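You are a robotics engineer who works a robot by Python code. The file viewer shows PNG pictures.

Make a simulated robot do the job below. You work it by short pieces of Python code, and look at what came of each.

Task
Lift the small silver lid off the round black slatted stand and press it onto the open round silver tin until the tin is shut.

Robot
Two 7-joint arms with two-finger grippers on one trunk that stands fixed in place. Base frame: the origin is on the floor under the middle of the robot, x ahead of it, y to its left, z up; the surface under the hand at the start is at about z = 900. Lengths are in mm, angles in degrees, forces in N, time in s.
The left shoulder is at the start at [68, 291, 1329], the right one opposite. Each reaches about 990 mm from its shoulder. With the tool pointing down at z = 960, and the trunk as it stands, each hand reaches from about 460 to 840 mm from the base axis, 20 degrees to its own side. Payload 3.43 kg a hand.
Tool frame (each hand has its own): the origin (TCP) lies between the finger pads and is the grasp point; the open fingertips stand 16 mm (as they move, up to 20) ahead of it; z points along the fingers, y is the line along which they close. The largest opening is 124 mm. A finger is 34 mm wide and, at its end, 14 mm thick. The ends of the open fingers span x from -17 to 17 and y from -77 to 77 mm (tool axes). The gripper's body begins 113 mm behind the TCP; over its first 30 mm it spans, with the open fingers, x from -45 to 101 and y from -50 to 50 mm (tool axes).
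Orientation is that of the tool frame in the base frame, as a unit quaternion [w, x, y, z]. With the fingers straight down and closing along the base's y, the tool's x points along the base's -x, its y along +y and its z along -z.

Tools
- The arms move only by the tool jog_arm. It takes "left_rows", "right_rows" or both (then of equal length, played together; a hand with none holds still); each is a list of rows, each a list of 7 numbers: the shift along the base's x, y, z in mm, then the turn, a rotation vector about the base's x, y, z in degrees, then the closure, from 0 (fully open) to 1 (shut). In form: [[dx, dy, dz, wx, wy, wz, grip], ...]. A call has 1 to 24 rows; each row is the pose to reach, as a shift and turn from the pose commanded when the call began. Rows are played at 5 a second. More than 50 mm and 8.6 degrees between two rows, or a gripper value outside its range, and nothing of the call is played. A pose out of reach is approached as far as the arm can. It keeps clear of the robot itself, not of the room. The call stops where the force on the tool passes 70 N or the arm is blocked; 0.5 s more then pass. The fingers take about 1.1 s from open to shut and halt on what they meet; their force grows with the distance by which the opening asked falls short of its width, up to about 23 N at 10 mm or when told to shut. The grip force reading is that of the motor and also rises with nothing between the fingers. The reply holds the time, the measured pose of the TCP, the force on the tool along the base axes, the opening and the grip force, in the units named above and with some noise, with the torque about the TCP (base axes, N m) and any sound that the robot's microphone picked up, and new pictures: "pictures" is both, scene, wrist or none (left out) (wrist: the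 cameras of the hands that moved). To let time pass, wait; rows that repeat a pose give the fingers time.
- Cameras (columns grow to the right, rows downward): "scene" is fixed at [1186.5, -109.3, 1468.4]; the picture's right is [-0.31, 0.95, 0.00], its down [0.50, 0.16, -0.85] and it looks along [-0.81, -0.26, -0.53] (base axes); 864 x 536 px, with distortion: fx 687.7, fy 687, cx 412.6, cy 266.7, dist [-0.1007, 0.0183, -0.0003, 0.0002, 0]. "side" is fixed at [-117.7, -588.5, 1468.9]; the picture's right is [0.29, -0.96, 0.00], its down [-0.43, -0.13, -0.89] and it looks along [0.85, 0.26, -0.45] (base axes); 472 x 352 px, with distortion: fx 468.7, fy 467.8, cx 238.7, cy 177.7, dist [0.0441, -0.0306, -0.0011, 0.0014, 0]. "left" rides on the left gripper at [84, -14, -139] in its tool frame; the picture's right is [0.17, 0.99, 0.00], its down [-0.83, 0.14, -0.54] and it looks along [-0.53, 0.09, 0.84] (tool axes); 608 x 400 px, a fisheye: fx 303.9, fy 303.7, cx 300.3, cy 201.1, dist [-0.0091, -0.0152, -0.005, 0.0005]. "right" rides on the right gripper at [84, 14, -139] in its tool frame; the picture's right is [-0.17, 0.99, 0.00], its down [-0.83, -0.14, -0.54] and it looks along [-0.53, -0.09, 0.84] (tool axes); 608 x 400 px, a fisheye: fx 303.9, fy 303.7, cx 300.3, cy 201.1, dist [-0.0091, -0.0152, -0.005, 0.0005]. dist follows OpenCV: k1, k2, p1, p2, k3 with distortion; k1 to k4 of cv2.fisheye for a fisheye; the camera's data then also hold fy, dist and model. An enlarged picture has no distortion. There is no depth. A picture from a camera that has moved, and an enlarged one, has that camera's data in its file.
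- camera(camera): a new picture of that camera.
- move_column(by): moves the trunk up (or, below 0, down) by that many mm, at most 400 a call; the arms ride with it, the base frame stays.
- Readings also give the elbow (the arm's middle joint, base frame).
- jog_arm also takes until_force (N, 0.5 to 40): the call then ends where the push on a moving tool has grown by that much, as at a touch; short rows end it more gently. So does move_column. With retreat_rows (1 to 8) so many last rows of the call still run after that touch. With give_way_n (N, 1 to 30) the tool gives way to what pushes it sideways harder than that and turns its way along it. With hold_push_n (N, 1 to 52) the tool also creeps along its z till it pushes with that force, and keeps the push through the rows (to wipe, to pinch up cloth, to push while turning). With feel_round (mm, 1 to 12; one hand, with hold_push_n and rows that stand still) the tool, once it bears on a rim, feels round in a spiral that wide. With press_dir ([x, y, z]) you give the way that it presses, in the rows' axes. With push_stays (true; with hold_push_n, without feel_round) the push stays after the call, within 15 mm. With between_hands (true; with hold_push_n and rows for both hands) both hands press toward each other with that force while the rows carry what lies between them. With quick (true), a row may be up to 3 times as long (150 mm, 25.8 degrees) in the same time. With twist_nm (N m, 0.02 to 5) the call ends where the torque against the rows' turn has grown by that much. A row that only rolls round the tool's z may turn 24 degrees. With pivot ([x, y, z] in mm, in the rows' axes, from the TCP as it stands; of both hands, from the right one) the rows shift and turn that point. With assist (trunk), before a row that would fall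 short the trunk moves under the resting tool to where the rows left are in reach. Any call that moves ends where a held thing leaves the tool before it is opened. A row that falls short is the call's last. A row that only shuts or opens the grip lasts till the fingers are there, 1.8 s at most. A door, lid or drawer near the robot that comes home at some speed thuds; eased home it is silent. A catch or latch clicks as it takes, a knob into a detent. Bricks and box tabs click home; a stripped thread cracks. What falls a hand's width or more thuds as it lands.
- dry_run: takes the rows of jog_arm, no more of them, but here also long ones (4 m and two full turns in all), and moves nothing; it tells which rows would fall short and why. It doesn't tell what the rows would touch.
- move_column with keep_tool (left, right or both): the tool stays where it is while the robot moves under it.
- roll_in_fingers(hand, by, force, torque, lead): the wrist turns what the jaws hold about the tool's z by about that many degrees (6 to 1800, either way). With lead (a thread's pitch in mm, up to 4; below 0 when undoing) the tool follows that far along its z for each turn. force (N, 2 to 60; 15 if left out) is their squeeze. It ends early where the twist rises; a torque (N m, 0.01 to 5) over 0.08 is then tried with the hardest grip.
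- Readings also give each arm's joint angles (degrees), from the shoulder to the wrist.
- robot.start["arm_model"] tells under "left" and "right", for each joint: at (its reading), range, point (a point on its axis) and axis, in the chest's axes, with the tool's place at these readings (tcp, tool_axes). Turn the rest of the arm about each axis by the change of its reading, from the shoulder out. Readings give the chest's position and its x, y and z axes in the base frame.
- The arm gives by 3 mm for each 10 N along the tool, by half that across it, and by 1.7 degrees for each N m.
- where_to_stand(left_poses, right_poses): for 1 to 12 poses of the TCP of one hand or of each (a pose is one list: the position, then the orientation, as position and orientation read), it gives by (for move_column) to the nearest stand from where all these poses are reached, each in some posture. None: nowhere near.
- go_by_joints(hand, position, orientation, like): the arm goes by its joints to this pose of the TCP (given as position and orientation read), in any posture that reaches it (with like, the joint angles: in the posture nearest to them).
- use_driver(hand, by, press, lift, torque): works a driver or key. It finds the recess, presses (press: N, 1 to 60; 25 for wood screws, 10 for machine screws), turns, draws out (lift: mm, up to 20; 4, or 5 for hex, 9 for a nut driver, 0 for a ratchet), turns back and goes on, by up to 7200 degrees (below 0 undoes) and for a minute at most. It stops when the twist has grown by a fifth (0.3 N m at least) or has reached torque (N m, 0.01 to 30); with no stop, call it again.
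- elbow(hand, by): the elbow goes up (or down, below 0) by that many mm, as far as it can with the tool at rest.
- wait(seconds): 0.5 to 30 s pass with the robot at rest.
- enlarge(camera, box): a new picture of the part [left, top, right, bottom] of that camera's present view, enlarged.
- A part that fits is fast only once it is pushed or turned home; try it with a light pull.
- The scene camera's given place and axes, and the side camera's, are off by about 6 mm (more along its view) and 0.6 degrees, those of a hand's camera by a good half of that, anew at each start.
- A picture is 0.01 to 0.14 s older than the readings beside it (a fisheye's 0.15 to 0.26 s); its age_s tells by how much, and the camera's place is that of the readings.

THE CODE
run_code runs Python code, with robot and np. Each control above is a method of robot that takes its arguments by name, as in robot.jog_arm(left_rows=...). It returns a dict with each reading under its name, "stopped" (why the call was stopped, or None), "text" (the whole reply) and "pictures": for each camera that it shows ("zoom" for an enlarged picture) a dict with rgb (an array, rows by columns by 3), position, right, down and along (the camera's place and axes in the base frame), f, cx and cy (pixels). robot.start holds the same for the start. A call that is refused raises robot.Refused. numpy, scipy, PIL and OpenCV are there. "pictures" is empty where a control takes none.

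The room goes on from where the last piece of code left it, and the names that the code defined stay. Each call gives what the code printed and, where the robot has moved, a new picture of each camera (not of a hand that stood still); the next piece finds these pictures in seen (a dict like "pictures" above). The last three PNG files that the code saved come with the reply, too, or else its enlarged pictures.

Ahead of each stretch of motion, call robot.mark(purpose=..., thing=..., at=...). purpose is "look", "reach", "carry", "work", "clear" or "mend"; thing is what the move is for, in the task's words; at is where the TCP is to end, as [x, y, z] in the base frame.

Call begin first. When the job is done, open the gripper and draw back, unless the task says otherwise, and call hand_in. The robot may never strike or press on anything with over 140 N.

Request:
begin()

```text
The code runs in /workdir/runs/start0.
time_s: 0.0
left_position: [431.0, -39.6, 1216.4]
left_orientation: [0.0, -0.001, 1.0, 0.0]
left_force: [0.5, 0.3, 0.8]
left_ft_torque: [-0.01, -0.01, -0.01]
left_gripper_width: 123.8
left_finger_force: 0.0
left_joint angles: [158.7, -3.0, -104.8, 98.7, -65.0, 40.8, -164.9]
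left_elbow: [348.1, 241.3, 1591.0]
right_position: [369.1, -479.8, 1169.9]
right_orientation: [0.0, 0.0, 1.0, 0.0]
right_force: [0.2, 0.1, -0.9]
right_ft_torque: [0.01, -0.01, -0.03]
right_gripper_width: 124.0
right_finger_force: 0.1
right_joint angles: [22.4, 132.6, 2.6, 130.1, -59.2, 30.9, 140.7]
right_elbow: [111.8, -573.3, 1589.2]
trunk travel left (down, up): [-482.0, 109.0]
chest position: [49.2, 0.1, 1337.7]
chest axes: [[0.9089, 0.0002, -0.417], [-0.0002, 1.0, 0.0], [0.417, 0.0001, 0.9089]]
at 0 s; pictures: scene, right, left, side
```

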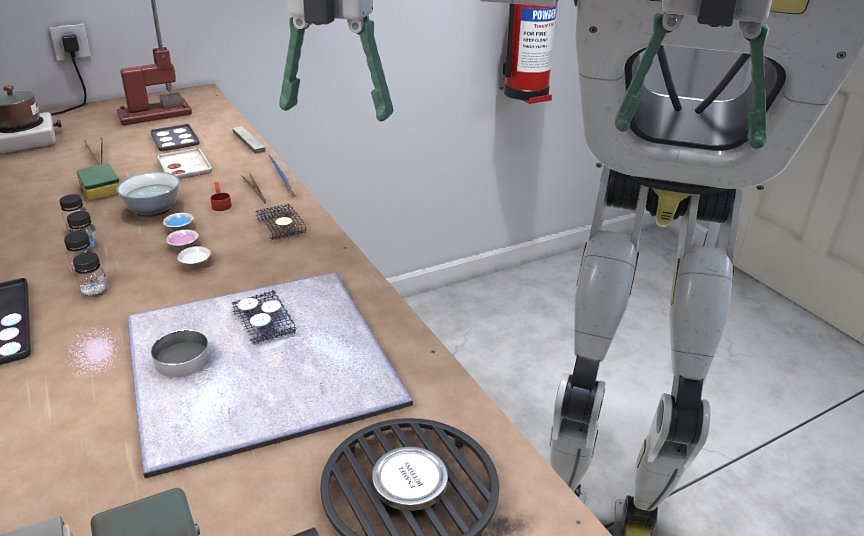

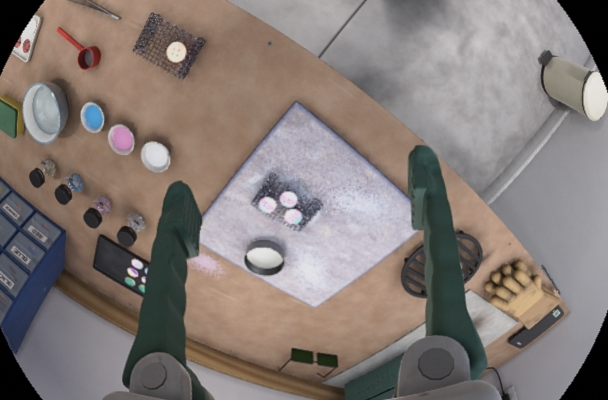

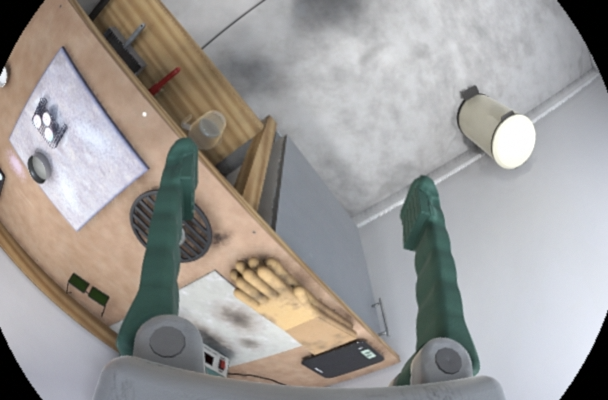

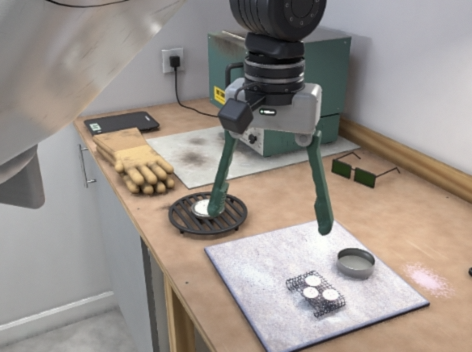

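```python
from PIL import Image
print(robot.start.keys())
for k,v in robot.start['pictures'].items():
    print(k,{a:b for a,b in v.items() if a!='rgb'})
z1=robot.enlarge(camera='scene',box=[340,425,480,530])
z2=robot.enlarge(camera='scene',box=[120,305,240,395])
z3=robot.enlarge(camera='side',box=[160,175,260,250])
for z in (z1,z2,z3):
    print(z['text'], {a:b for a,b in z['pictures']['zoom'].items() if a!='rgb'}, z['pictures']['zoom']['rgb'].shape)
print(robot.start['arm_model'])
```

```text
dict_keys(['stopped', 'text', 'time_s', 'left_position', 'left_orientation', 'left_force', 'left_ft_torque', 'left_gripper_width', 'left_finger_force', 'left_joint angles', 'left_elbow', 'right_position', 'right_orientation', 'right_force', 'right_ft_torque', 'right_gripper_width', 'right_finger_force', 'right_joint angles', 'right_elbow', 'trunk travel left (down, up)', 'chest position', 'chest axes', 'pictures', 'arm_model'])
scene {'position': array([1186.5, -109.3, 1468.4]), 'right': array([-0.3074,  0.9516,  0.    ]), 'down': array([ 0.5047,  0.163 , -0.8478]), 'along': array([-0.8067, -0.2606, -0.5303]), 'f': 687.7, 'cx': 412.6, 'cy': 266.7, 'fy': 687.0, 'dist': array([-0.1007,  0.0183, -0.0003,  0.0002,  0.    ]), 'model': 'radial', 'age_s': 0.082}
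right {'position': array([ 284.7, -466.9, 1309.1]), 'right': array([ 0.1658,  0.9861, -0.0014]), 'down': array([ 0.8309, -0.139 ,  0.5388]), 'along': array([ 0.5311, -0.0905, -0.8425]), 'f': 303.9, 'cx': 300.3, 'cy': 201.1, 'fy': 303.7, 'dist': array([-0.0091, -0.0152, -0.005 ,  0.0005]), 'model': 'fisheye', 'age_s': 0.249}
left {'position': array([ 347.4,  -52.7, 1354. ]), 'right': array([-0.1664,  0.9861, -0.0011]), 'down': array([0.8298, 0.1406, 0.5401]), 'along': array([ 0.5327,  0.089 , -0.8416]), 'f': 303.9, 'cx': 300.3, 'cy': 201.1, 'fy': 303.7, 'dist': array([-0.0091, -0.0152, -0.005 ,  0.0005]), 'model': 'fisheye', 'age_s': 0.218}
side {'position': array([-117.7, -588.5, 1468.9]), 'right': array([ 0.2923, -0.9563,  0.    ]), 'down': array([-0.4322, -0.1321, -0.892 ]), 'along': array([ 0.8531,  0.2608, -0.4519]), 'f': 468.7, 'cx': 238.7, 'cy': 177.7, 'fy': 467.8, 'dist': array([ 0.0441, -0.0306, -0.0011,  0.0014,  0.    ]), 'model': 'radial', 'age_s': 0.089}
4.95 times; it has an f, cx and cy of its own {'position': array([1186.5, -109.3, 1468.4]), 'right': array([-0.3074,  0.9516,  0.    ]), 'down': array([ 0.5047,  0.163 , -0.8478]), 'along': array([-0.8067, -0.2606, -0.5303]), 'f': 3406.7, 'cx': 445.2, 'cy': -789.7, 'age_s': 0.082} (538, 864, 3)
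5.79 times; it has an f, cx and cy of its own {'position': array([1186.5, -109.3, 1468.4]), 'right': array([-0.3074,  0.9516,  0.    ]), 'down': array([ 0.5047,  0.163 , -0.8478]), 'along': array([-0.8067, -0.2606, -0.5303]), 'f': 3984.3, 'cx': 1802.3, 'cy': -223.9, 'age_s': 0.082} (538, 864, 3)
4.67 times; it has an f, cx and cy of its own {'position': array([-117.7, -588.5, 1468.9]), 'right': array([ 0.2923, -0.9563,  0.    ]), 'down': array([-0.4322, -0.1321, -0.892 ]), 'along': array([ 0.8531,  0.2608, -0.4519]), 'f': 2187.6, 'cx': 369.7, 'cy': 12.7, 'age_s': 0.089} (351, 472, 3)
{'left': {'at': [158.68, -2.96, -104.76, 98.69, -64.98, 40.81, -164.9], 'range': [[-66.0, 170.0], [-23.0, 147.0], [-147.0, 147.0], [2.0, 144.0], [-84.0, 84.0], [-115.0, 115.0], [-172.0, 172.0]], 'point': [[20.0, 216.1, 0.0], [20.0, 291.0, 0.0], [61.9, 285.0, 107.4], [166.8, 240.1, 353.5], [223.8, -26.5, 305.9], [295.2, -40.2, 271.8], [318.1, -40.2, 221.8]], 'axis': [[0.0, -1.0, 0.0], [-0.9315, 0.0, 0.3636], [-0.3631, 0.0516, -0.9303], [0.9056, 0.2543, -0.3394], [-0.3921, 0.197, -0.8986], [0.2365, 0.9656, 0.1084], [-0.4166, -0.0001, 0.9091]], 'slides': [False, False, False, False, False, False, False], 'tcp': [397.2, -40.2, 49.1], 'tool_axes': [[-0.9091, -0.0004, -0.4166], [-0.0004, 1.0, -0.0001], [0.4166, 0.0001, -0.9091]]}, 'right': {'at': [22.36, 132.57, 2.64, 130.13, -59.16, 30.87, 140.75], 'range': [[-66.0, 170.0], [-23.0, 147.0], [-147.0, 147.0], [2.0, 144.0], [-84.0, 84.0], [-115.0, 115.0], [-172.0, 172.0]], 'point': [[20.0, -216.0, 0.0], [20.0, -291.0, 0.0], [-9.7, -376.0, 72.2], [-49.8, -573.4, 253.9], [199.9, -453.8, 253.4], [257.6, -479.8, 204.1], [280.5, -479.8, 154.1]], 'axis': [[0.0, -1.0, 0.0], [-0.9248, 0.0, -0.3804], [-0.2573, -0.7365, 0.6256], [-0.3225, 0.6757, 0.6629], [0.3903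, -0.5431, 0.7435], [0.575, 0.7744, 0.2638], [0.4169, 0.0, -0.9089]], 'slides': [False, False, False, False, False, False, False], 'tcp': [359.7, -479.8, -18.6], 'tool_axes': [[-0.9089, -0.0001, -0.4169], [-0.0001, 1.0, 0.0], [0.4169, 0.0, -0.9089]]}}
at 0 s; pictures: 002_zoom.png, 003_zoom.png, 004_zoom.png
```

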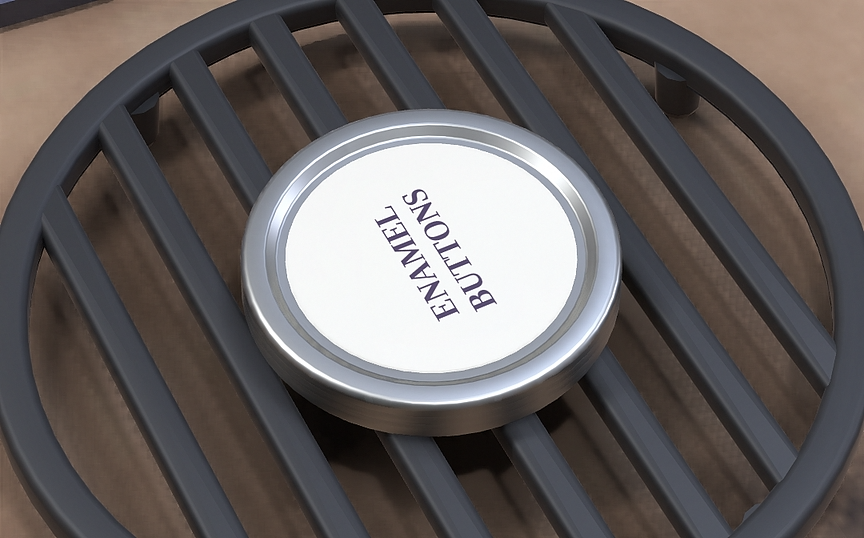

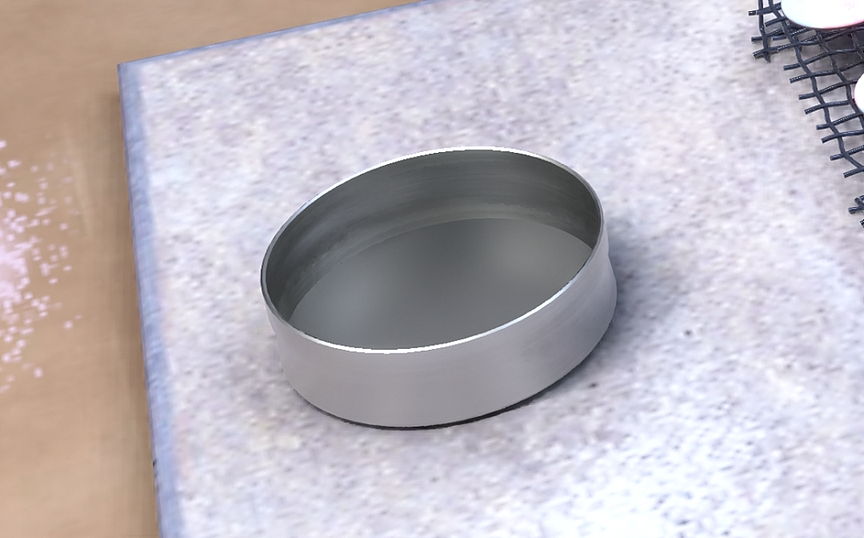

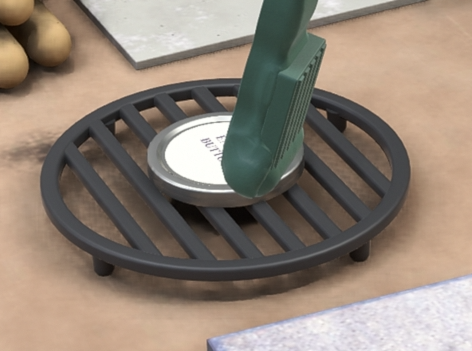

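```python
Z={'scene_lid':z1['pictures']['zoom'],'scene_tin':z2['pictures']['zoom'],'side_lid':z3['pictures']['zoom']}
Z['side_tin']=robot.enlarge(camera='side',box=[316,233,396,293])['pictures']['zoom']
Z['right_tin']=robot.enlarge(camera='right',box=[215,225,315,291])['pictures']['zoom']
Z['left_tin']=robot.enlarge(camera='left',box=[0,135,90,195])['pictures']['zoom']
for k,z in Z.items(): print(k,{a:b for a,b in z.items() if a!='rgb'})
```

```text
scene_lid {'position': array([1186.5, -109.3, 1468.4]), 'right': array([-0.3074,  0.9516,  0.    ]), 'down': array([ 0.5047,  0.163 , -0.8478]), 'along': array([-0.8067, -0.2606, -0.5303]), 'f': 3406.7, 'cx': 445.2, 'cy': -789.7, 'age_s': 0.082}
scene_tin {'position': array([1186.5, -109.3, 1468.4]), 'right': array([-0.3074,  0.9516,  0.    ]), 'down': array([ 0.5047,  0.163 , -0.8478]), 'along': array([-0.8067, -0.2606, -0.5303]), 'f': 3984.3, 'cx': 1802.3, 'cy': -223.9, 'age_s': 0.082}
side_lid {'position': array([-117.7, -588.5, 1468.9]), 'right': array([ 0.2923, -0.9563,  0.    ]), 'down': array([-0.4322, -0.1321, -0.892 ]), 'along': array([ 0.8531,  0.2608, -0.4519]), 'f': 2187.6, 'cx': 369.7, 'cy': 12.7, 'age_s': 0.089}
side_tin {'position': array([-117.7, -588.5, 1468.9]), 'right': array([ 0.2923, -0.9563,  0.    ]), 'down': array([-0.4322, -0.1321, -0.892 ]), 'along': array([ 0.8531,  0.2608, -0.4519]), 'f': 2740.5, 'cx': -445.9, 'cy': -322.6, 'age_s': 0.089}
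right_tin {'position': array([ 284.7, -466.9, 1309.1]), 'right': array([ 0.1658,  0.9861, -0.0014]), 'down': array([ 0.8309, -0.139 ,  0.5388]), 'along': array([ 0.5311, -0.0905, -0.8425]), 'f': 1746.9, 'cx': 520.4, 'cy': -39.6, 'age_s': 0.249}
left_tin {'position': array([ 347.4,  -52.7, 1354. ]), 'right': array([-0.1664,  0.9861, -0.0011]), 'down': array([0.8298, 0.1406, 0.5401]), 'along': array([ 0.5327,  0.089 , -0.8416]), 'f': 711.7, 'cx': 1205.0, 'cy': 445.3, 'age_s': 0.218}
at 0 s; pictures: 005_zoom.png, 006_zoom.png, 007_zoom.png
```

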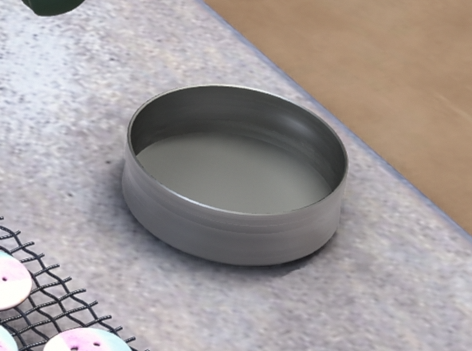

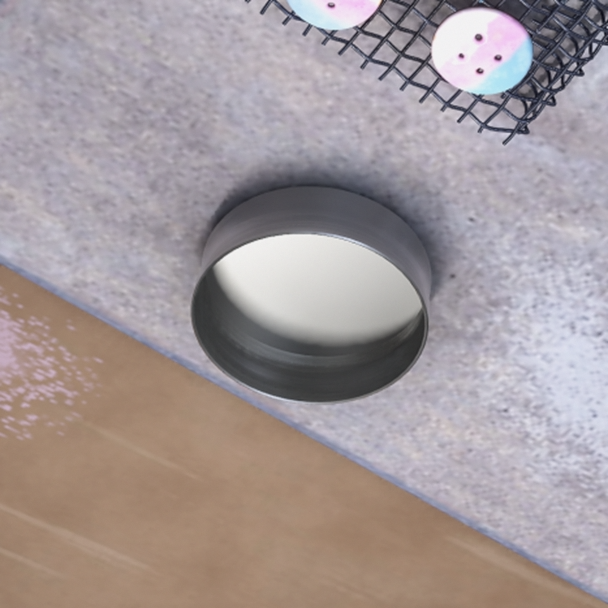

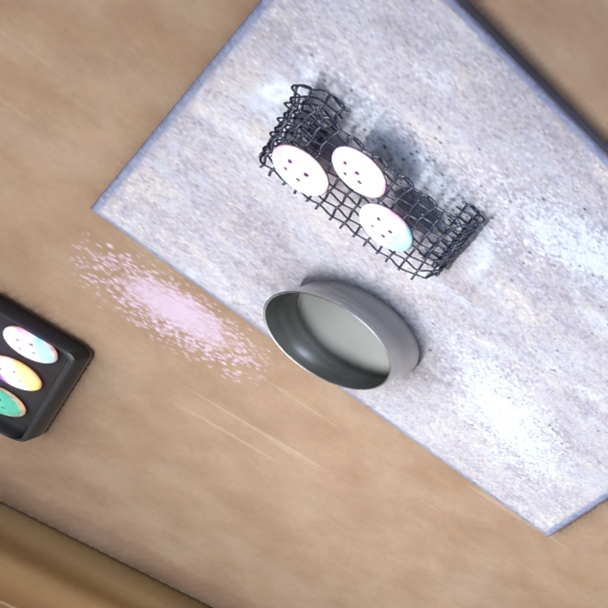

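```python
import cv2
from scipy.optimize import least_squares
from scipy.ndimage import map_coordinates, gaussian_filter
from scipy.spatial.transform import Rotation as R
def ray(c,uv):
    uv=np.atleast_2d(np.array(uv,float))
    if 'dist' in c and c.get('model') is not None:
        K=np.array([[c['f'],0,c['cx']],[0,c['fy'],c['cy']],[0,0,1]])
        if c['model']=='fisheye':
            n=cv2.fisheye.undistortPoints(uv.reshape(-1,1,2),K,np.array(c['dist'],float)).reshape(-1,2)
        else:
            n=cv2.undistortPoints(uv.reshape(-1,1,2),K,np.array(c['dist'],float)).reshape(-1,2)
    else:
        n=np.c_[(uv[:,0]-c['cx'])/c['f'],(uv[:,1]-c['cy'])/c['f']]
    d=n[:,:1]*c['right']+n[:,1:]*c['down']+c['along']
    return d/np.linalg.norm(d,axis=1,keepdims=True)
def proj(c,P):
    P=np.atleast_2d(np.array(P,float))-c['position']
    X=np.c_[P@c['right'],P@c['down'],P@c['along']]
    if 'dist' in c and c.get('model') is not None:
        K=np.array([[c['f'],0,c['cx']],[0,c['fy'],c['cy']],[0,0,1]])
        if c['model']=='fisheye':
            return cv2.fisheye.projectPoints(X.reshape(-1,1,3),np.zeros(3),np.zeros(3),K,np.array(c['dist'],float))[0].reshape(-1,2)
        return cv2.projectPoints(X.reshape(-1,1,3),np.zeros(3),np.zeros(3),K,np.array(c['dist'],float))[0].reshape(-1,2)
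    return np.c_[c['f']*X[:,0]/X[:,2]+c['cx'],c['f']*X[:,1]/X[:,2]+c['cy']]
def onz(c,uv,z):
    d=ray(c,uv); t=(z-c['position'][2])/d[:,2]
    return c['position']+t[:,None]*d
def tri(obs):
    A=np.zeros((3,3));b=np.zeros(3)
    for c,uv in obs:
        d=ray(c,uv)[0];M=np.eye(3)-np.outer(d,d);A+=M;b+=M@c['position']
    p=np.linalg.solve(A,b)
    return p,[np.round((np.eye(3)-np.outer(ray(c,uv)[0],ray(c,uv)[0]))@(c['position']-p),1) for c,uv in obs]
def circ(P):
    A=np.c_[2*P[:,0],2*P[:,1],np.ones(len(P))];s=np.linalg.lstsq(A,(P[:,:2]**2).sum(1),rcond=None)[0]
    r=np.sqrt(s[2]+s[0]**2+s[1]**2)
    return s[0],s[1],r,np.std(np.hypot(P[:,0]-s[0],P[:,1]-s[1])-r)
tin_pts={'scene_tin':[(261,280),(275,312),(320,340),(385,353),(450,345),(520,320),(580,274),(604,220),(590,183),(550,158),(480,146),(400,158),(330,190),(280,231)],
'side_tin':[(127,135),(140,107),(175,89),(215,84),(270,93),(320,118),(348,165),(335,192),(300,210),(260,215),(200,205),(150,179)],
'right_tin':[(191,313),(205,272),(250,241),(305,232),(360,243),(410,279),(429,325),(415,365),(370,395),(320,403),(260,391),(210,357)],
'left_tin':[(264,312),(275,294),(297,290),(335,302),(370,330),(390,367),(380,385),(358,389),(320,378),(282,349)]}
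print(tri([(Z['scene_tin'],(433,249)),(Z['side_tin'],(238,149)),(Z['right_tin'],(310,317)),(Z['left_tin'],(327,340))]))
for z in (915,925,935):
    for k,p in tin_pts.items():
        print(z,k,np.round(circ(onz(Z[k],p,z)),1))
print('lid',tri([(Z['scene_lid'],(431,255)),(Z['side_lid'],(226,153))]))
lid_pts=[(243,255),(262,192),(320,134),(430,108),(540,135),(600,195),(620,255),(595,330),(530,383),(430,406),(330,383),(265,327)]
for z in (915,925,935,945):
    print(z,np.round(circ(onz(Z['scene_lid'],lid_pts,z)),1))
S=robot.start['pictures']
print('tile corners')
print(tri([(S['scene'],(129,315)),(S['side'],(429,302)),(S['left'],(10,141))]))
print(tri([(S['scene'],(338,273)),(S['right'],(297,101)),(S['left'],(63,47))]))
print(tri([(S['scene'],(412,401)),(S['side'],(205,249)),(S['left'],(149,168))]))
print(tri([(S['scene'],(144,473)),(S['right'],(316,307)),(S['left'],(77,229))]))
```

```text
(array([ 638.07309646, -590.66486043,  928.35100148]), [array([ 1.4, -3.5,  1.7]), array([1.6, 1.6, 2.2]), array([0.3, 0.3, 0.2]), array([-3.3,  1.6, -4.2])])
915 scene_tin [ 6.23e+02 -6.08e+02  3.60e+01  3.00e-01]
915 side_tin [ 6.623e+02 -5.884e+02  3.610e+01  1.000e-01]
915 right_tin [ 6.526e+02 -5.950e+02  3.620e+01  4.000e-01]
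915 left_tin [ 6.422e+02 -6.005e+02  3.570e+01  6.000e-01]
925 scene_tin [ 6.332e+02 -5.990e+02  3.530e+01  3.000e-01]
925 side_tin [ 6.482e+02 -5.884e+02  3.540e+01  1.000e-01]
925 right_tin [ 6.433e+02 -5.917e+02  3.530e+01  4.000e-01]
925 left_tin [ 6.354e+02 -5.880e+02  3.480e+01  6.000e-01]
935 scene_tin [ 6.434e+02 -5.900e+02  3.470e+01  3.000e-01]
935 side_tin [ 6.341e+02 -5.884e+02  3.480e+01  1.000e-01]
935 right_tin [ 6.339e+02 -5.885e+02  3.440e+01  4.000e-01]
935 left_tin [ 6.287e+02 -5.755e+02  3.400e+01  6.000e-01]
lid (array([ 740.4144106 , -254.75175603,  927.2933928 ]), [array([ 0.5, -1.5, -0. ]), array([-0.5,  1.5,  0. ])])
915 [ 7.296e+02 -2.601e+02  3.880e+01  2.000e-01]
925 [ 7.378e+02 -2.573e+02  3.810e+01  2.000e-01]
935 [ 7.461e+02 -2.546e+02  3.740e+01  2.000e-01]
945 [ 7.544e+02 -2.519e+02  3.670e+01  2.000e-01]
tile corners
(array([ 582.09164585, -717.69441432,  906.19701954]), [array([-0.8, -3.4,  4.6]), array([ 0.7, -0.4,  1. ]), array([ 0.1,  3.8, -5.6])])
(array([ 380.78102695, -487.30892268,  900.81831873]), [array([-0.9, -2.4,  2.9]), array([ 1.1, -1. ,  0.3]), array([-0.2,  3.4, -3.2])])
(array([ 613.24488464, -291.72566373,  903.3426747 ]), [array([ 0.3, -3.4,  0.8]), array([ 2.5, -0.6,  2.9]), array([-2.8,  4. , -3.7])])
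(array([ 809.3912163 , -525.310616  ,  902.70105452]), [array([ 1.4, -4.8,  2.7]), array([2.2, 3.5, 2.4]), array([-3.6,  1.4, -5.1])])
at 0 s; pictures: none, as the robot has not moved
```

```python
Z['scene_rg']=robot.enlarge(camera='scene',box=[240,0,440,130])['pictures']['zoom']
Z['side_rg']=robot.enlarge(camera='side',box=[170,70,370,250])['pictures']['zoom']
Z['right_lid']=robot.enlarge(camera='right',box=[385,215,505,310])['pictures']['zoom']
p0=np.array(robot.start['right_position'])
for yaw in (-45,-20,0,20,45,70,90):
    rows=[list(np.array(p)-p0)+[0,0,yaw,0] for p in [(740,-255,1010),(740,-255,935),(740,-255,990),(637,-589,990),(637,-589,935)]]
    r=robot.dry_run(right_rows=rows)
    print(yaw,r['text'])
```

```text
-45 right hand would fall short: row 1, 2, 3, 4 (row 1: joint 2, 5 at its end (1 is at the shoulder); short by 134.0 mm and 13.0 degrees; another posture of the arm reaches the last pose; with assist the robot looks for a place from which the rows are in reach)
-20 right hand would fall short: row 1, 2, 3, 4 (row 1: joint 2, 5 at its end (1 is at the shoulder); short by 134.0 mm and 6.0 degrees; another posture of the arm reaches the last pose; with assist the robot looks for a place from which the rows are in reach)
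0 right hand would fall short: row 1, 2, 3, 4 (row 1: joint 2, 5 at its end (1 is at the shoulder); short by 134.0 mm and 0.0 degrees; another posture of the arm reaches the last pose; with assist the robot looks for a place from which the rows are in reach)
20 right hand would fall short: row 1, 2, 3, 4 (row 1: joint 2, 5 at its end (1 is at the shoulder); short by 134.0 mm and 6.0 degrees; another posture of the arm reaches the last pose; with assist the robot looks for a place from which the rows are in reach)
45 right hand would fall short: row 1, 2, 3, 4 (row 1: joint 2, 5 at its end (1 is at the shoulder); short by 134.0 mm and 13.0 degrees; another posture of the arm reaches the last pose; with assist the robot looks for a place from which the rows are in reach)
70 right hand would fall short: row 1, 2, 3, 4 (row 1: joint 2, 5 at its end (1 is at the shoulder); short by 134.0 mm and 20.0 degrees; another posture of the arm reaches the last pose; with assist the robot looks for a place from which the rows are in reach)
90 right hand would fall short: row 1, 2, 3, 4 (row 1: joint 2, 5 at its end (1 is at the shoulder); short by 134.0 mm and 26.0 degrees; another posture of the arm reaches the last pose; with assist the robot looks for a place from which the rows are in reach)
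at 0 s; pictures: scene, side, 008_zoom.png, 009_zoom.png, 010_zoom.png
```

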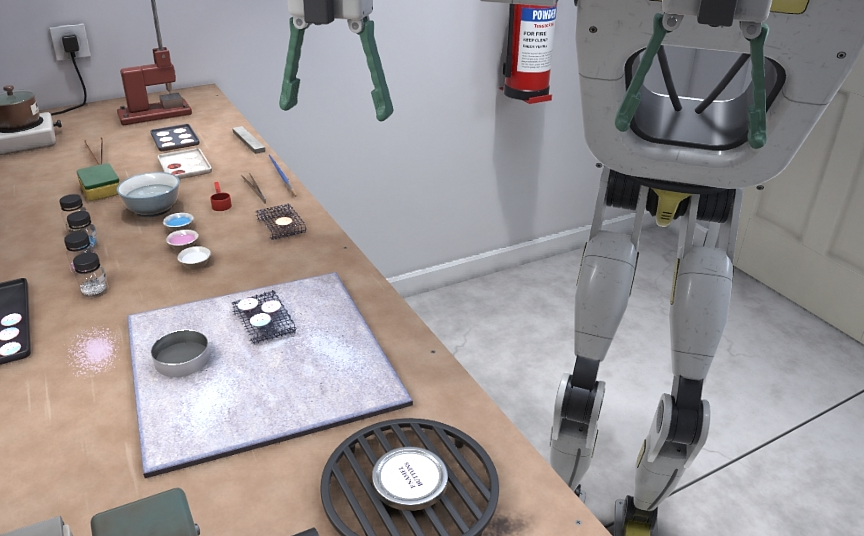

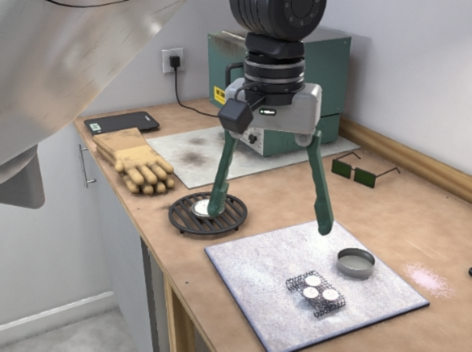

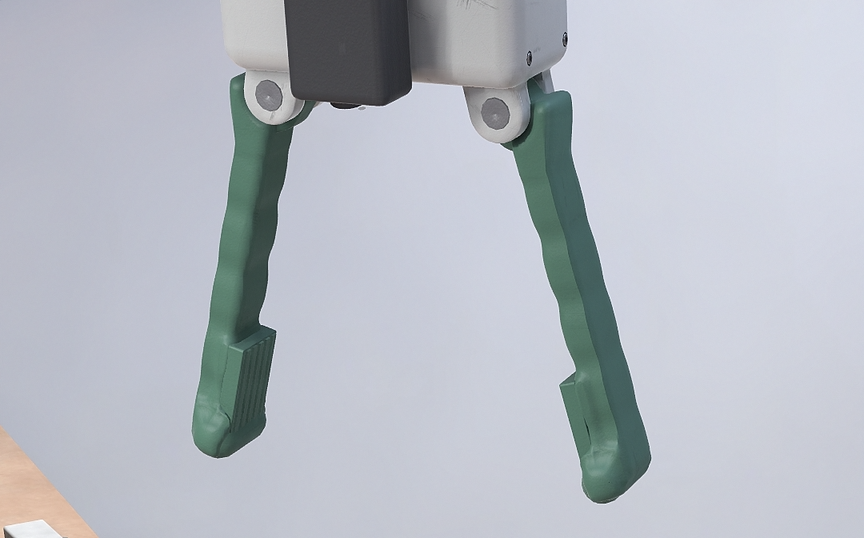

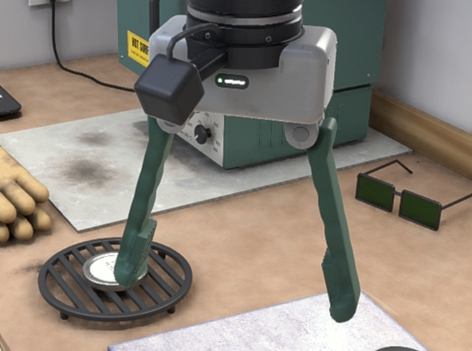

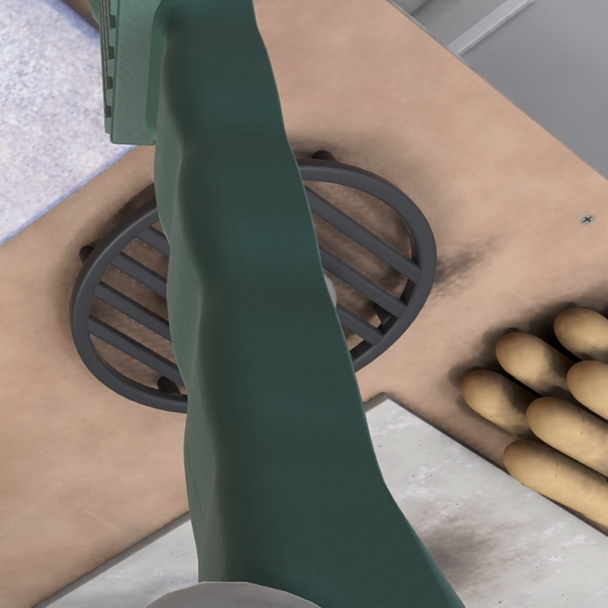

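```python
def quat(yaw):
    q=(R.from_euler('z',yaw,degrees=True)*R.from_quat([0,1,0,0])).as_quat()
    return [float(q[3]),float(q[0]),float(q[1]),float(q[2])]
for yaw in (-45,0,45):
    r=robot.where_to_stand(right_poses=[list(p)+quat(yaw) for p in [(740,-255,1010),(740,-255,935),(637,-589,990),(637,-589,935)]])
    print(yaw,r['text'])
for p in [(740,-255,1010),(740,-255,935),(637,-589,990),(637,-589,935),(600,-350,1050),(680,-300,1030)]:
    r=robot.dry_run(right_rows=[list(np.array(p)-p0)+[0,0,0,0]])
    print(p,r['text'])
print(r)
M=robot.start['arm_model']['right']
def fk(q,chest_p,chest_ax,M=M,full=False):
    T=np.eye(4);pts=[]
    for i in range(7):
        a=np.array(M['axis'][i]);a=a/np.linalg.norm(a);p=np.array(M['point'][i])
        pts.append(T[:3,:3]@p+T[:3,3])
        Ri=R.from_rotvec(a*np.radians(q[i]-M['at'][i])).as_matrix()
        Ti=np.eye(4);Ti[:3,:3]=Ri;Ti[:3,3]=p-Ri@p
        T=T@Ti
    C=np.array(chest_ax).T
    tcp=C@(T[:3,:3]@np.array(M['tcp'])+T[:3,3])+chest_p
    Rt=C@T[:3,:3]@np.array(M['tool_axes']).T
    if full: return tcp,Rt,[C@p+chest_p for p in pts]
    return tcp,Rt
cp=np.array(robot.start['chest position']);ca=robot.start['chest axes']
np.set_printoptions(suppress=True,precision=2,linewidth=160)
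print(fk(M['at'],cp,ca,full=True))
```

```text
-45 by: -200.0
0 by: -200.0
45 by: -200.0
(740, -255, 1010) right hand would fall short: row 1 (row 1: joint 2, 5 at its end (1 is at the shoulder); short by 134.0 mm and 0.0 degrees; another posture of the arm reaches the last pose; with assist the robot looks for a place from which the rows are in reach)
(740, -255, 935) right hand would fall short: row 1 (row 1: joint 2, 5 at its end (1 is at the shoulder); short by 136.0 mm and 1.0 degrees; another posture of the arm reaches the last pose; with assist the robot looks for a place from which the rows are in reach)
(637, -589, 990) every row is in reach
(637, -589, 935) every row is in reach
(600, -350, 1050) every row is in reach
(680, -300, 1030) right hand would fall short: row 1 (row 1: joint 2, 5 at its end (1 is at the shoulder); short by 55.0 mm and 0.0 degrees; another posture of the arm reaches the last pose; with assist the robot looks for a place from which the rows are in reach)
{'stopped': None, 'text': 'right hand would fall short: row 1 (row 1: joint 2, 5 at its end (1 is at the shoulder); short by 55.0 mm and 0.0 degrees; another posture of the arm reaches the last pose; with assist the robot looks for a place from which the rows are in reach)', 'right hand would fall short': 'row 1 (row 1: joint 2, 5 at its end (1 is at the shoulder); short by 55.0 mm and 0.0 degrees; another posture of the arm reaches the last pose; with assist the robot looks for a place from which the rows are in reach)', 'pictures': {}}
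(array([ 368.47, -479.63, 1170.8 ]), array([[-1., -0., -0.],
       [-0.,  1., -0.],
       [ 0.,  0., -1.]]), [array([  67.42, -215.9 , 1329.36]), array([  67.44, -290.9 , 1329.36]), array([  70.57, -375.89, 1407.37]), array([ 109.93, -573.28, 1589.24]), array([ 336.65, -453.63, 1484.66]), array([ 368.54, -479.63, 1415.79]), array([ 368.5 , -479.63, 1360.79])])
at 0 s; pictures: scene, side
```

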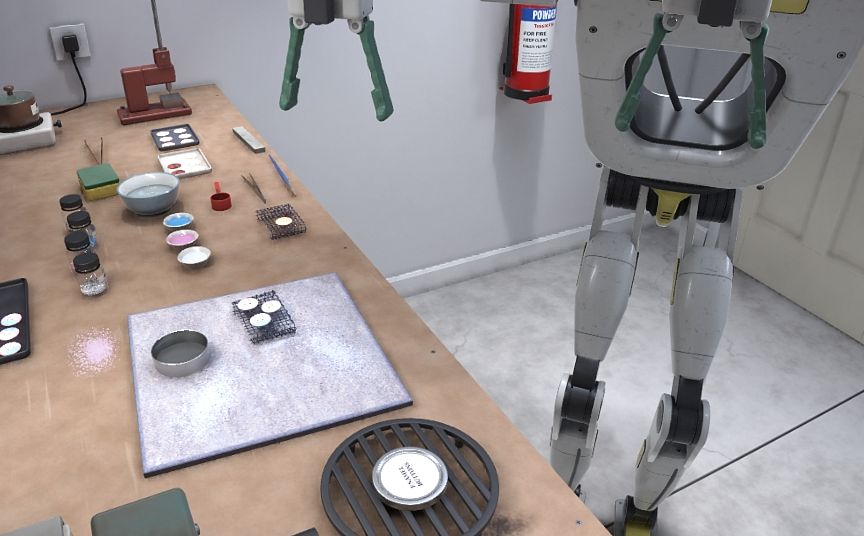

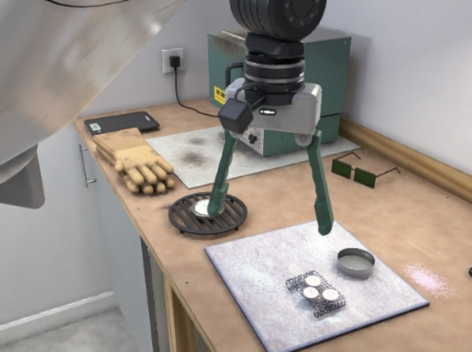

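```python
lo=np.array(M['range'])[:,0];hi=np.array(M['range'])[:,1]
def Rdown(yaw): return (R.from_euler('z',yaw,degrees=True)*R.from_quat([0,1,0,0])).as_matrix()
def ik(p,Rt,q0,cp=cp,ca=ca,w=0.0,freeyaw=False):
    def f(q):
        t,r=fk(q,cp,ca)
        e=np.degrees(R.from_matrix(r@Rt.T).as_rotvec())*5 if not freeyaw else (r[:,2]-Rt[:,2])*300
        return np.r_[t-p,e,w*(q-q0)]
    s=least_squares(f,np.clip(q0,lo+1.1,hi-1.1),bounds=(lo+1,hi-1),max_nfev=60)
    return s.x,np.linalg.norm(s.fun[:6])
rng=np.random.default_rng(0)
import time
t=time.time()
for p in [(740,-255,935),(637,-589,940)]:
    sols=[]
    for i in range(50):
        q,e=ik(np.array(p),Rdown(0),rng.uniform(lo,hi))
        if e<0.5: sols.append(q)
    sols.sort(key=lambda q:q[0])
    print(p,time.time()-t)
    for q in sols: print(np.round(q),np.round(fk(q,cp,ca,full=True)[2][3]),round(min((q-lo).min(),(hi-q).min())))
```

```text
(740, -255, 935) 1.925100326538086
[  77.   -2.   -7.   52.   18. -105.  -11.] [ 392. -273. 1121.] 10
[  78.   -2.  -10.   51.   25. -105.  -17.] [ 394. -272. 1124.] 10
[  79.   -2.  -12.   49.   33. -105.  -23.] [ 397. -270. 1130.] 10
[103.   4. -25.   4. -73. -64.  73.] [ 450. -301. 1281.] 2
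[104.  -9.  25.   3.  72. -62. -66.] [ 448. -242. 1285.] 1
[ 107.    1.  143.    4.   73.   52. -107.] [ 446. -317. 1256.] 2
[ 108.    1.  142.    5.   73.   50. -107.] [ 446. -314. 1260.] 3
[ 108.    0.  141.    6.   73.   49. -107.] [ 447. -314. 1261.] 4
[ 111.   -2. -131.   15.  -73.   38.  115.] [ 449. -251. 1286.] 11
[ 112.   -2. -131.   16.  -73.   38.  115.] [ 449. -254. 1287.] 11
[ 112.   -2. -131.   16.  -73.   38.  115.] [ 450. -254. 1288.] 11
[ 112.   -2. -131.   16.  -73.   38.  115.] [ 450. -254. 1288.] 11
[ 112.   -2. -131.   16.  -73.   37.  115.] [ 450. -255. 1289.] 11
[ 112.   -2. -131.   16.  -73.   37.  115.] [ 450. -255. 1289.] 11
[ 112.   -2. -130.   17.  -73.   37.  115.] [ 450. -255. 1289.] 11
[ 112.   -1. -130.   17.  -73.   37.  115.] [ 450. -256. 1290.] 11
[ 116.    3. -133.   30.  -66.   37.  125.] [ 453. -284. 1315.] 14
[ 117.   -9.  137.   33.   62.   39. -123.] [ 451. -251. 1322.] 10
[ 118.    3. -138.   35.  -60.   39.  132.] [ 454. -292. 1327.] 9
(637, -589, 940) 3.402953863143921
[-54. 139.  39.  55. -57.  31. 109.] [ 371. -527. 1366.] 8
[-52. 140.  33.  57. -52.  34. 113.] [ 373. -523. 1375.] 7
[-49. 143.  23.  59. -42.  37. 121.] [ 376. -514. 1390.] 4
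[-47. 144.  17.  61. -36.  39. 126.] [ 379. -508. 1399.] 3
[-46. 146.  13.  62. -31.  41. 130.] [ 382. -502. 1405.] 1
[  67.   20.   20.   65.   -1. -111.  -27.] [ 333. -430. 1086.] 4
[  68.   19.   21.   65.   -3. -111.  -25.] [ 334. -429. 1086.] 4
[  68.   19.   23.   65.   -9. -111.  -21.] [ 336. -427. 1087.] 4
[  68.   19.   24.   65.  -10. -111.  -20.] [ 336. -426. 1087.] 4
[  68.   19.   24.   65.  -11. -111.  -20.] [ 336. -426. 1088.] 4
[  68.   23.    6.   62.   34. -112.  -52.] [ 334. -446. 1097.] 3
[  69.   18.   28.   64.  -22. -112.  -11.] [ 341. -423. 1091.] 3
[  70.   25.   -0.   58.   48. -114.  -63.] [ 340. -452. 1108.] 1
[  73.   17.   37.   58.  -48. -114.    8.] [ 355. -423. 1108.] 1
[109.  43. -92.  39. -83.   2.  85.] [ 368. -531. 1298.] 1
[109.  43. -92.  39. -83.   2.  85.] [ 368. -531. 1298.] 1
[109.  43. -92.  39. -83.   2.  85.] [ 368. -531. 1298.] 1
[109.  43. -92.  39. -83.   2.  86.] [ 368. -531. 1298.] 1
[109.  43. -92.  39. -83.   2.  86.] [ 368. -532. 1298.] 1
[109.  43. -93.  39. -83.   2.  86.] [ 368. -532. 1298.] 1
[109.  43. -93.  39. -83.   3.  86.] [ 368. -532. 1299.] 1
[110.  43. -95.  40. -82.   4.  87.] [ 368. -532. 1301.] 2
[111.  43. -98.  40. -81.   6.  88.] [ 368. -532. 1304.] 3
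[ 113.   12.  104.   42.   79.    9. -145.] [ 437. -399. 1310.] 5
[ 114.   12.  106.   43.   78.   11. -146.] [ 438. -399. 1313.] 6
[ 117.   43. -116.   46.  -73.   18.   95.] [ 368. -534. 1328.] 11
[ 120.   43. -124.   49.  -69.   23.   99.] [ 368. -533. 1339.] 15
[ 120.   43. -125.   49.  -68.   23.  100.] [ 368. -533. 1340.] 16
at 0 s; pictures: none, as the robot has not moved
```

```python
for x in (600,700,740,780,820,860,900,950,1000,1100):
    try: print(x,robot.where_to_stand(right_poses=[[x,-255,935]+quat(0)])['text'], robot.where_to_stand(right_poses=[[x,-255,1000]+quat(0)])['text'])
    except Exception as e: print(x,e)
print(robot.where_to_stand(right_poses=[[637,-589,990]+quat(0)])['text'])
try:
    rows=[list(np.array(p)-p0)+[0,0,0,0] for p in [(740,-255,1010),(740,-255,935),(740,-255,990),(637,-589,990),(637,-589,935)]]
    print(robot.dry_run(right_rows=rows,assist='trunk')['text'])
except Exception as e: print(e)
qa=np.array(M['at'])
for p in [(740,-255,1010),(740,-255,980),(740,-255,935),(720,-270,1010),(690,-420,980),(637,-589,980),(637,-589,940)]:
    q,e=ik(np.array(p),Rdown(0),np.array([125,10,-125,40,-60,38,128.]),w=0.02)
    print(p,np.round(q),round(e,2))
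qb,e=ik(np.array((735,-258,1000)),Rdown(0),np.array([125,10,-125,40,-60,38,128.]),w=0.02)
for s in np.linspace(0,1,11):
    t_,r_,pts=fk(qa+(qb-qa)*s,cp,ca,full=True);print(round(s,1),t_,r_[:,2],pts[3])
print('table edge',onz(S['scene'],[(218,85),(385,280),(610,534)],900))
print('kiln',onz(S['side'],[(265,157),(338,138),(212,118)],902))
```

```text
600 by: 0.0 by: 0.0
700 by: -200.0 by: -200.0
740 by: -300.0 by: -200.0
780 by: -200.0 by: None
820 by: -300.0 by: None
860 by: None by: None
900 by: None by: None
950 by: None by: None
1000 by: None by: None
1100 by: None by: None
by: -200.0
right hand would fall short: row 1, 2, 3, 4 (row 1: joint 2, 5 at its end (1 is at the shoulder); short by 134.0 mm and 0.0 degrees; another posture of the arm reaches the last pose; with assist the robot looks for a place from which the rows are in reach)
(740, -255, 1010) [ 125.    4. -135.   38.  -68.   40.  128.] 0.01
(740, -255, 980) [ 122.    4. -135.   37.  -66.   39.  129.] 0.01
(740, -255, 935) [ 117.    3. -136.   34.  -62.   39.  130.] 0.01
(720, -270, 1010) [ 127.   11. -129.   50.  -68.   32.  131.] 0.0
(690, -420, 980) [ 128.   28. -133.   58.  -64.   29.  123.] 0.01
(637, -589, 980) [ 130.   41. -140.   56.  -62.   31.  107.] 0.01
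(637, -589, 940) [ 126.   41. -140.   54.  -58.   31.  108.] 0.01
0.0 [ 368.47 -479.63 1170.8 ] [-0. -0. -1.] [ 109.93 -573.28 1589.24]
0.1 [ 383.65 -519.73 1144.78] [ 0.09  0.21 -0.97] [  72.99 -627.36 1518.68]
0.2 [ 398.44 -535.84 1093.14] [ 0.15  0.4  -0.91] [  63.62 -662.2  1435.21]
0.3 [ 419.73 -518.99 1027.58] [ 0.16  0.56 -0.82] [  84.22 -676.   1351.68]
0.4 [ 447.53 -471.07  963.31] [ 0.11  0.67 -0.73] [ 131.75 -668.5  1280.7 ]
0.5 [ 477.38 -404.33  911.58] [ 0.02  0.74 -0.68] [ 198.51 -640.88 1232.32]
0.6 [ 506.66 -336.82  876.88] [-0.1   0.73 -0.67] [ 273.76 -595.58 1212.38]
0.7 [ 539.48 -285.43  860.34] [-0.21  0.65 -0.73] [ 345.8  -535.92 1221.83]
0.8 [ 585.54 -259.12  866.51] [-0.25  0.48 -0.84] [ 404.   -465.72 1256.96]
0.9 [ 652.37 -254.88  907.51] [-0.19  0.26 -0.95] [ 440.41 -388.95 1310.44]
1.0 [ 735. -258. 1000.] [ 0. -0. -1.] [ 450.66 -309.39 1372.74]
table edge [[ -417.01 -1194.35   900.  ]
 [  370.8   -416.67   900.  ]
 [  730.93   -54.23   900.  ]]
kiln [[1103.65 -295.72  902.  ]
 [1314.88 -483.04  902.  ]
 [1376.77  -31.83  902.  ]]
at 0 s; pictures: scene, side
```

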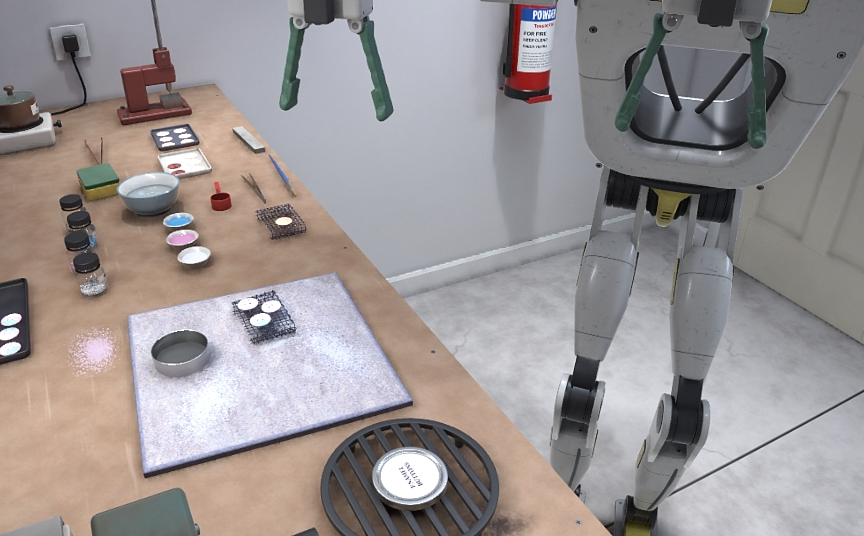

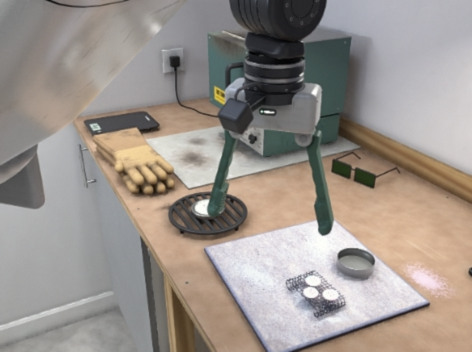

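```python
def onx(c,uv,x):
    d=ray(c,uv); t=(x-c['position'][0])/d[:,0]
    return c['position']+t[:,None]*d
c=Z['scene_rg']
print('pivots',onx(c,[(268,95),(497,114)],369+12)-p0)
print('pad L front',onx(c,[(243,350),(232,430)],369+14)-p0)
print('pad L back',onx(c,[(275,330),(263,415)],369-14)-p0)
print('pad R front',onx(c,[(560,383),(581,462)],369+14)-p0)
print('tips',onx(c,[(232,450),(620,492)],369)-p0)
Z['f1']=robot.enlarge(camera='side',box=[290,180,360,245])['pictures']['zoom']
Z['f2']=robot.enlarge(camera='scene',box=[700,75,820,160])['pictures']['zoom']
Z['f3']=robot.enlarge(camera='right',box=[380,135,480,240])['pictures']['zoom']
for z in (1040,1060,1080,1100):
    q,e=ik(np.array((736,-257,z)),Rdown(0),np.array([128,6,-135,42,-62,40,130.]),w=0.02);print(z,q,e)
```

```text
pivots [[ 11.9  -41.36 106.44]
 [ 11.9   36.08 105.94]]
pad L front [[ 13.9  -57.55  24.51]
 [ 13.9  -64.55  -3.41]]
pad L back [[-14.1  -59.61  23.04]
 [-14.1  -67.12  -7.3 ]]
pad R front [[13.9  54.7  24.37]
 [13.9  61.11 -1.1 ]]
tips [[ -0.1  -72.89 -15.83]
 [ -0.1   69.23 -15.13]]
1040 [ 129.18    5.66 -136.9    43.43  -66.69   42.27  130.64] 0.0007496234923438241
1060 [ 130.95    5.26 -137.66   43.26  -67.86   44.08  129.9 ] 0.0016362021881994439
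1080 [ 132.68    4.66 -138.83   42.81  -68.91   46.27  129.09] 0.0029898324173940984
1100 [ 134.38    3.86 -140.51   42.15  -69.7    48.94  128.3 ] 0.004905487319480968
at 0 s; pictures: 052_zoom.png, 053_zoom.png, 054_zoom.png
```

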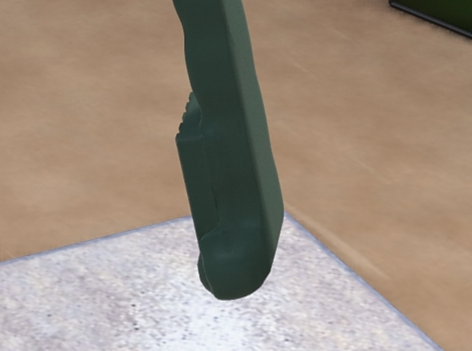

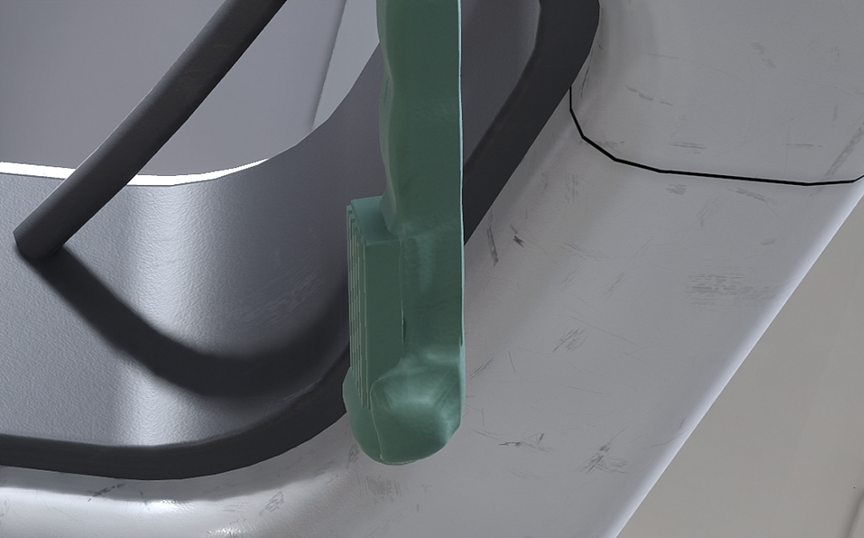

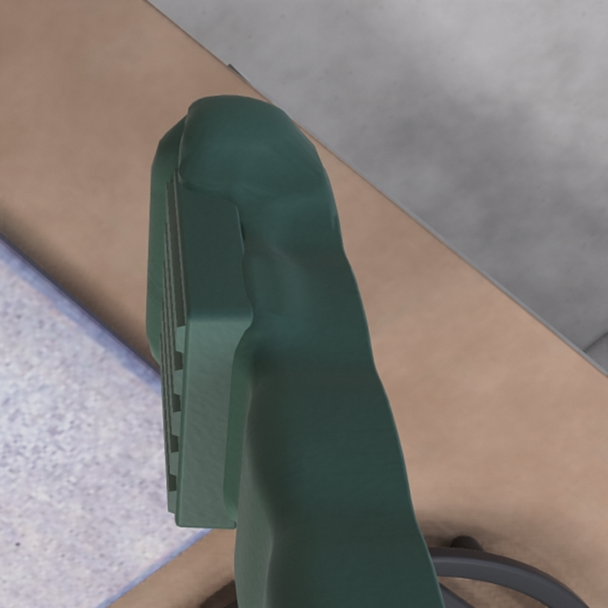

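```python
robot.mark(purpose='reach',thing='small silver lid',at=[740,-255,942])
try:
    r=robot.go_by_joints(hand='right',position=[738,-256,1060],orientation=[0,0,1,0],like=[131,5,-137,43,-68,44,130])
    print(r['text'])
except robot.Refused as e:
    print('refused',e)
```

```text
time_s: 7.6
left_position: [431.1, -39.5, 1216.3]
left_orientation: [0.0, -0.001, 1.0, 0.0]
left_force: [-0.1, -0.3, -0.2]
left_ft_torque: [-0.02, 0.01, -0.01]
left_gripper_width: 123.8
left_finger_force: 0.0
left_joint angles: [158.7, -3.0, -104.8, 98.7, -65.0, 40.8, -164.9]
left_elbow: [348.1, 241.3, 1591.0]
right_position: [737.5, -256.3, 1060.3]
right_orientation: [0.0, -0.001, 1.0, 0.0]
right_force: [-0.8, -0.3, -0.2]
right_ft_torque: [0.0, 0.02, -0.01]
right_gripper_width: 124.0
right_finger_force: 0.1
right_joint angles: [129.3, 4.6, -134.7, 39.3, -72.3, 42.5, 125.5]
right_elbow: [446.2, -300.6, 1402.4]
trunk travel left (down, up): [-482.0, 109.0]
chest position: [49.4, 0.2, 1337.7]
chest axes: [[0.9089, 0.0, -0.4171], [0.0, 1.0, -0.0001], [0.4171, 0.0001, 0.9089]]
at 8 s; pictures: scene, right, side
```

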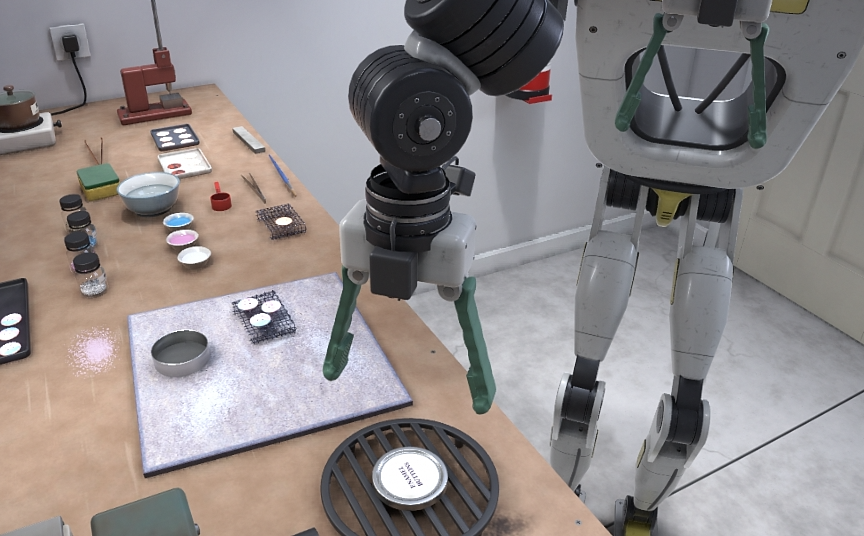

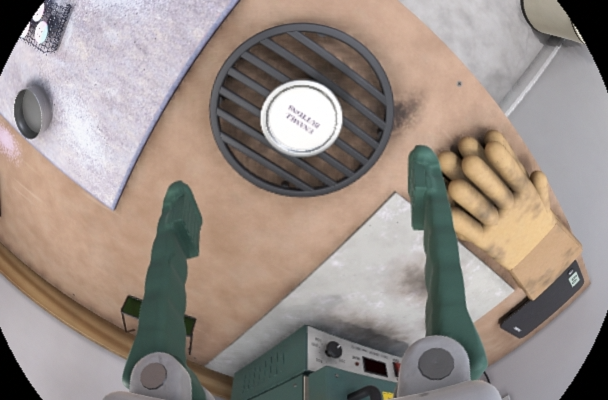

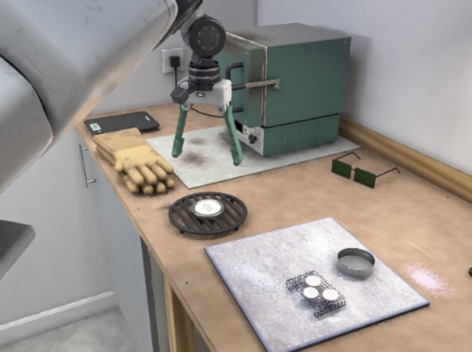

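```python
S1=dict(seen); r1=r
Z['h1_lid']=robot.enlarge(camera='right',box=[245,62,359,176])['pictures']['zoom']
Z['side_lid2']=robot.enlarge(camera='side',box=[168,182,248,242])['pictures']['zoom']
Z['scene_rg2']=robot.enlarge(camera='scene',box=[280,255,540,425])['pictures']['zoom']
for k in ('h1_lid','side_lid2','scene_rg2'): print(k,{a:b for a,b in Z[k].items() if a!='rgb'})
```

```text
h1_lid {'position': array([ 653.4, -243.7, 1198.1]), 'right': array([ 0.16,  0.99, -0.  ]), 'down': array([ 0.83, -0.14,  0.54]), 'along': array([ 0.53, -0.09, -0.84]), 'f': 1450.8, 'cx': 294.4, 'cy': 727.7, 'age_s': 0.262}
side_lid2 {'position': array([-117.7, -588.5, 1468.9]), 'right': array([ 0.29, -0.96,  0.  ]), 'down': array([-0.43, -0.13, -0.89]), 'along': array([ 0.85,  0.26, -0.45]), 'f': 2733.1, 'cx': 414.8, 'cy': -25.1, 'age_s': 0.101}
scene_rg2 {'position': array([1186.5, -109.3, 1468.4]), 'right': array([-0.31,  0.95,  0.  ]), 'down': array([ 0.5 ,  0.16, -0.85]), 'along': array([-0.81, -0.26, -0.53]), 'f': 2152.9, 'cx': 440.1, 'cy': 36.5, 'age_s': 0.095}
at 8 s; pictures: 057_zoom.png, 058_zoom.png, 059_zoom.png
```

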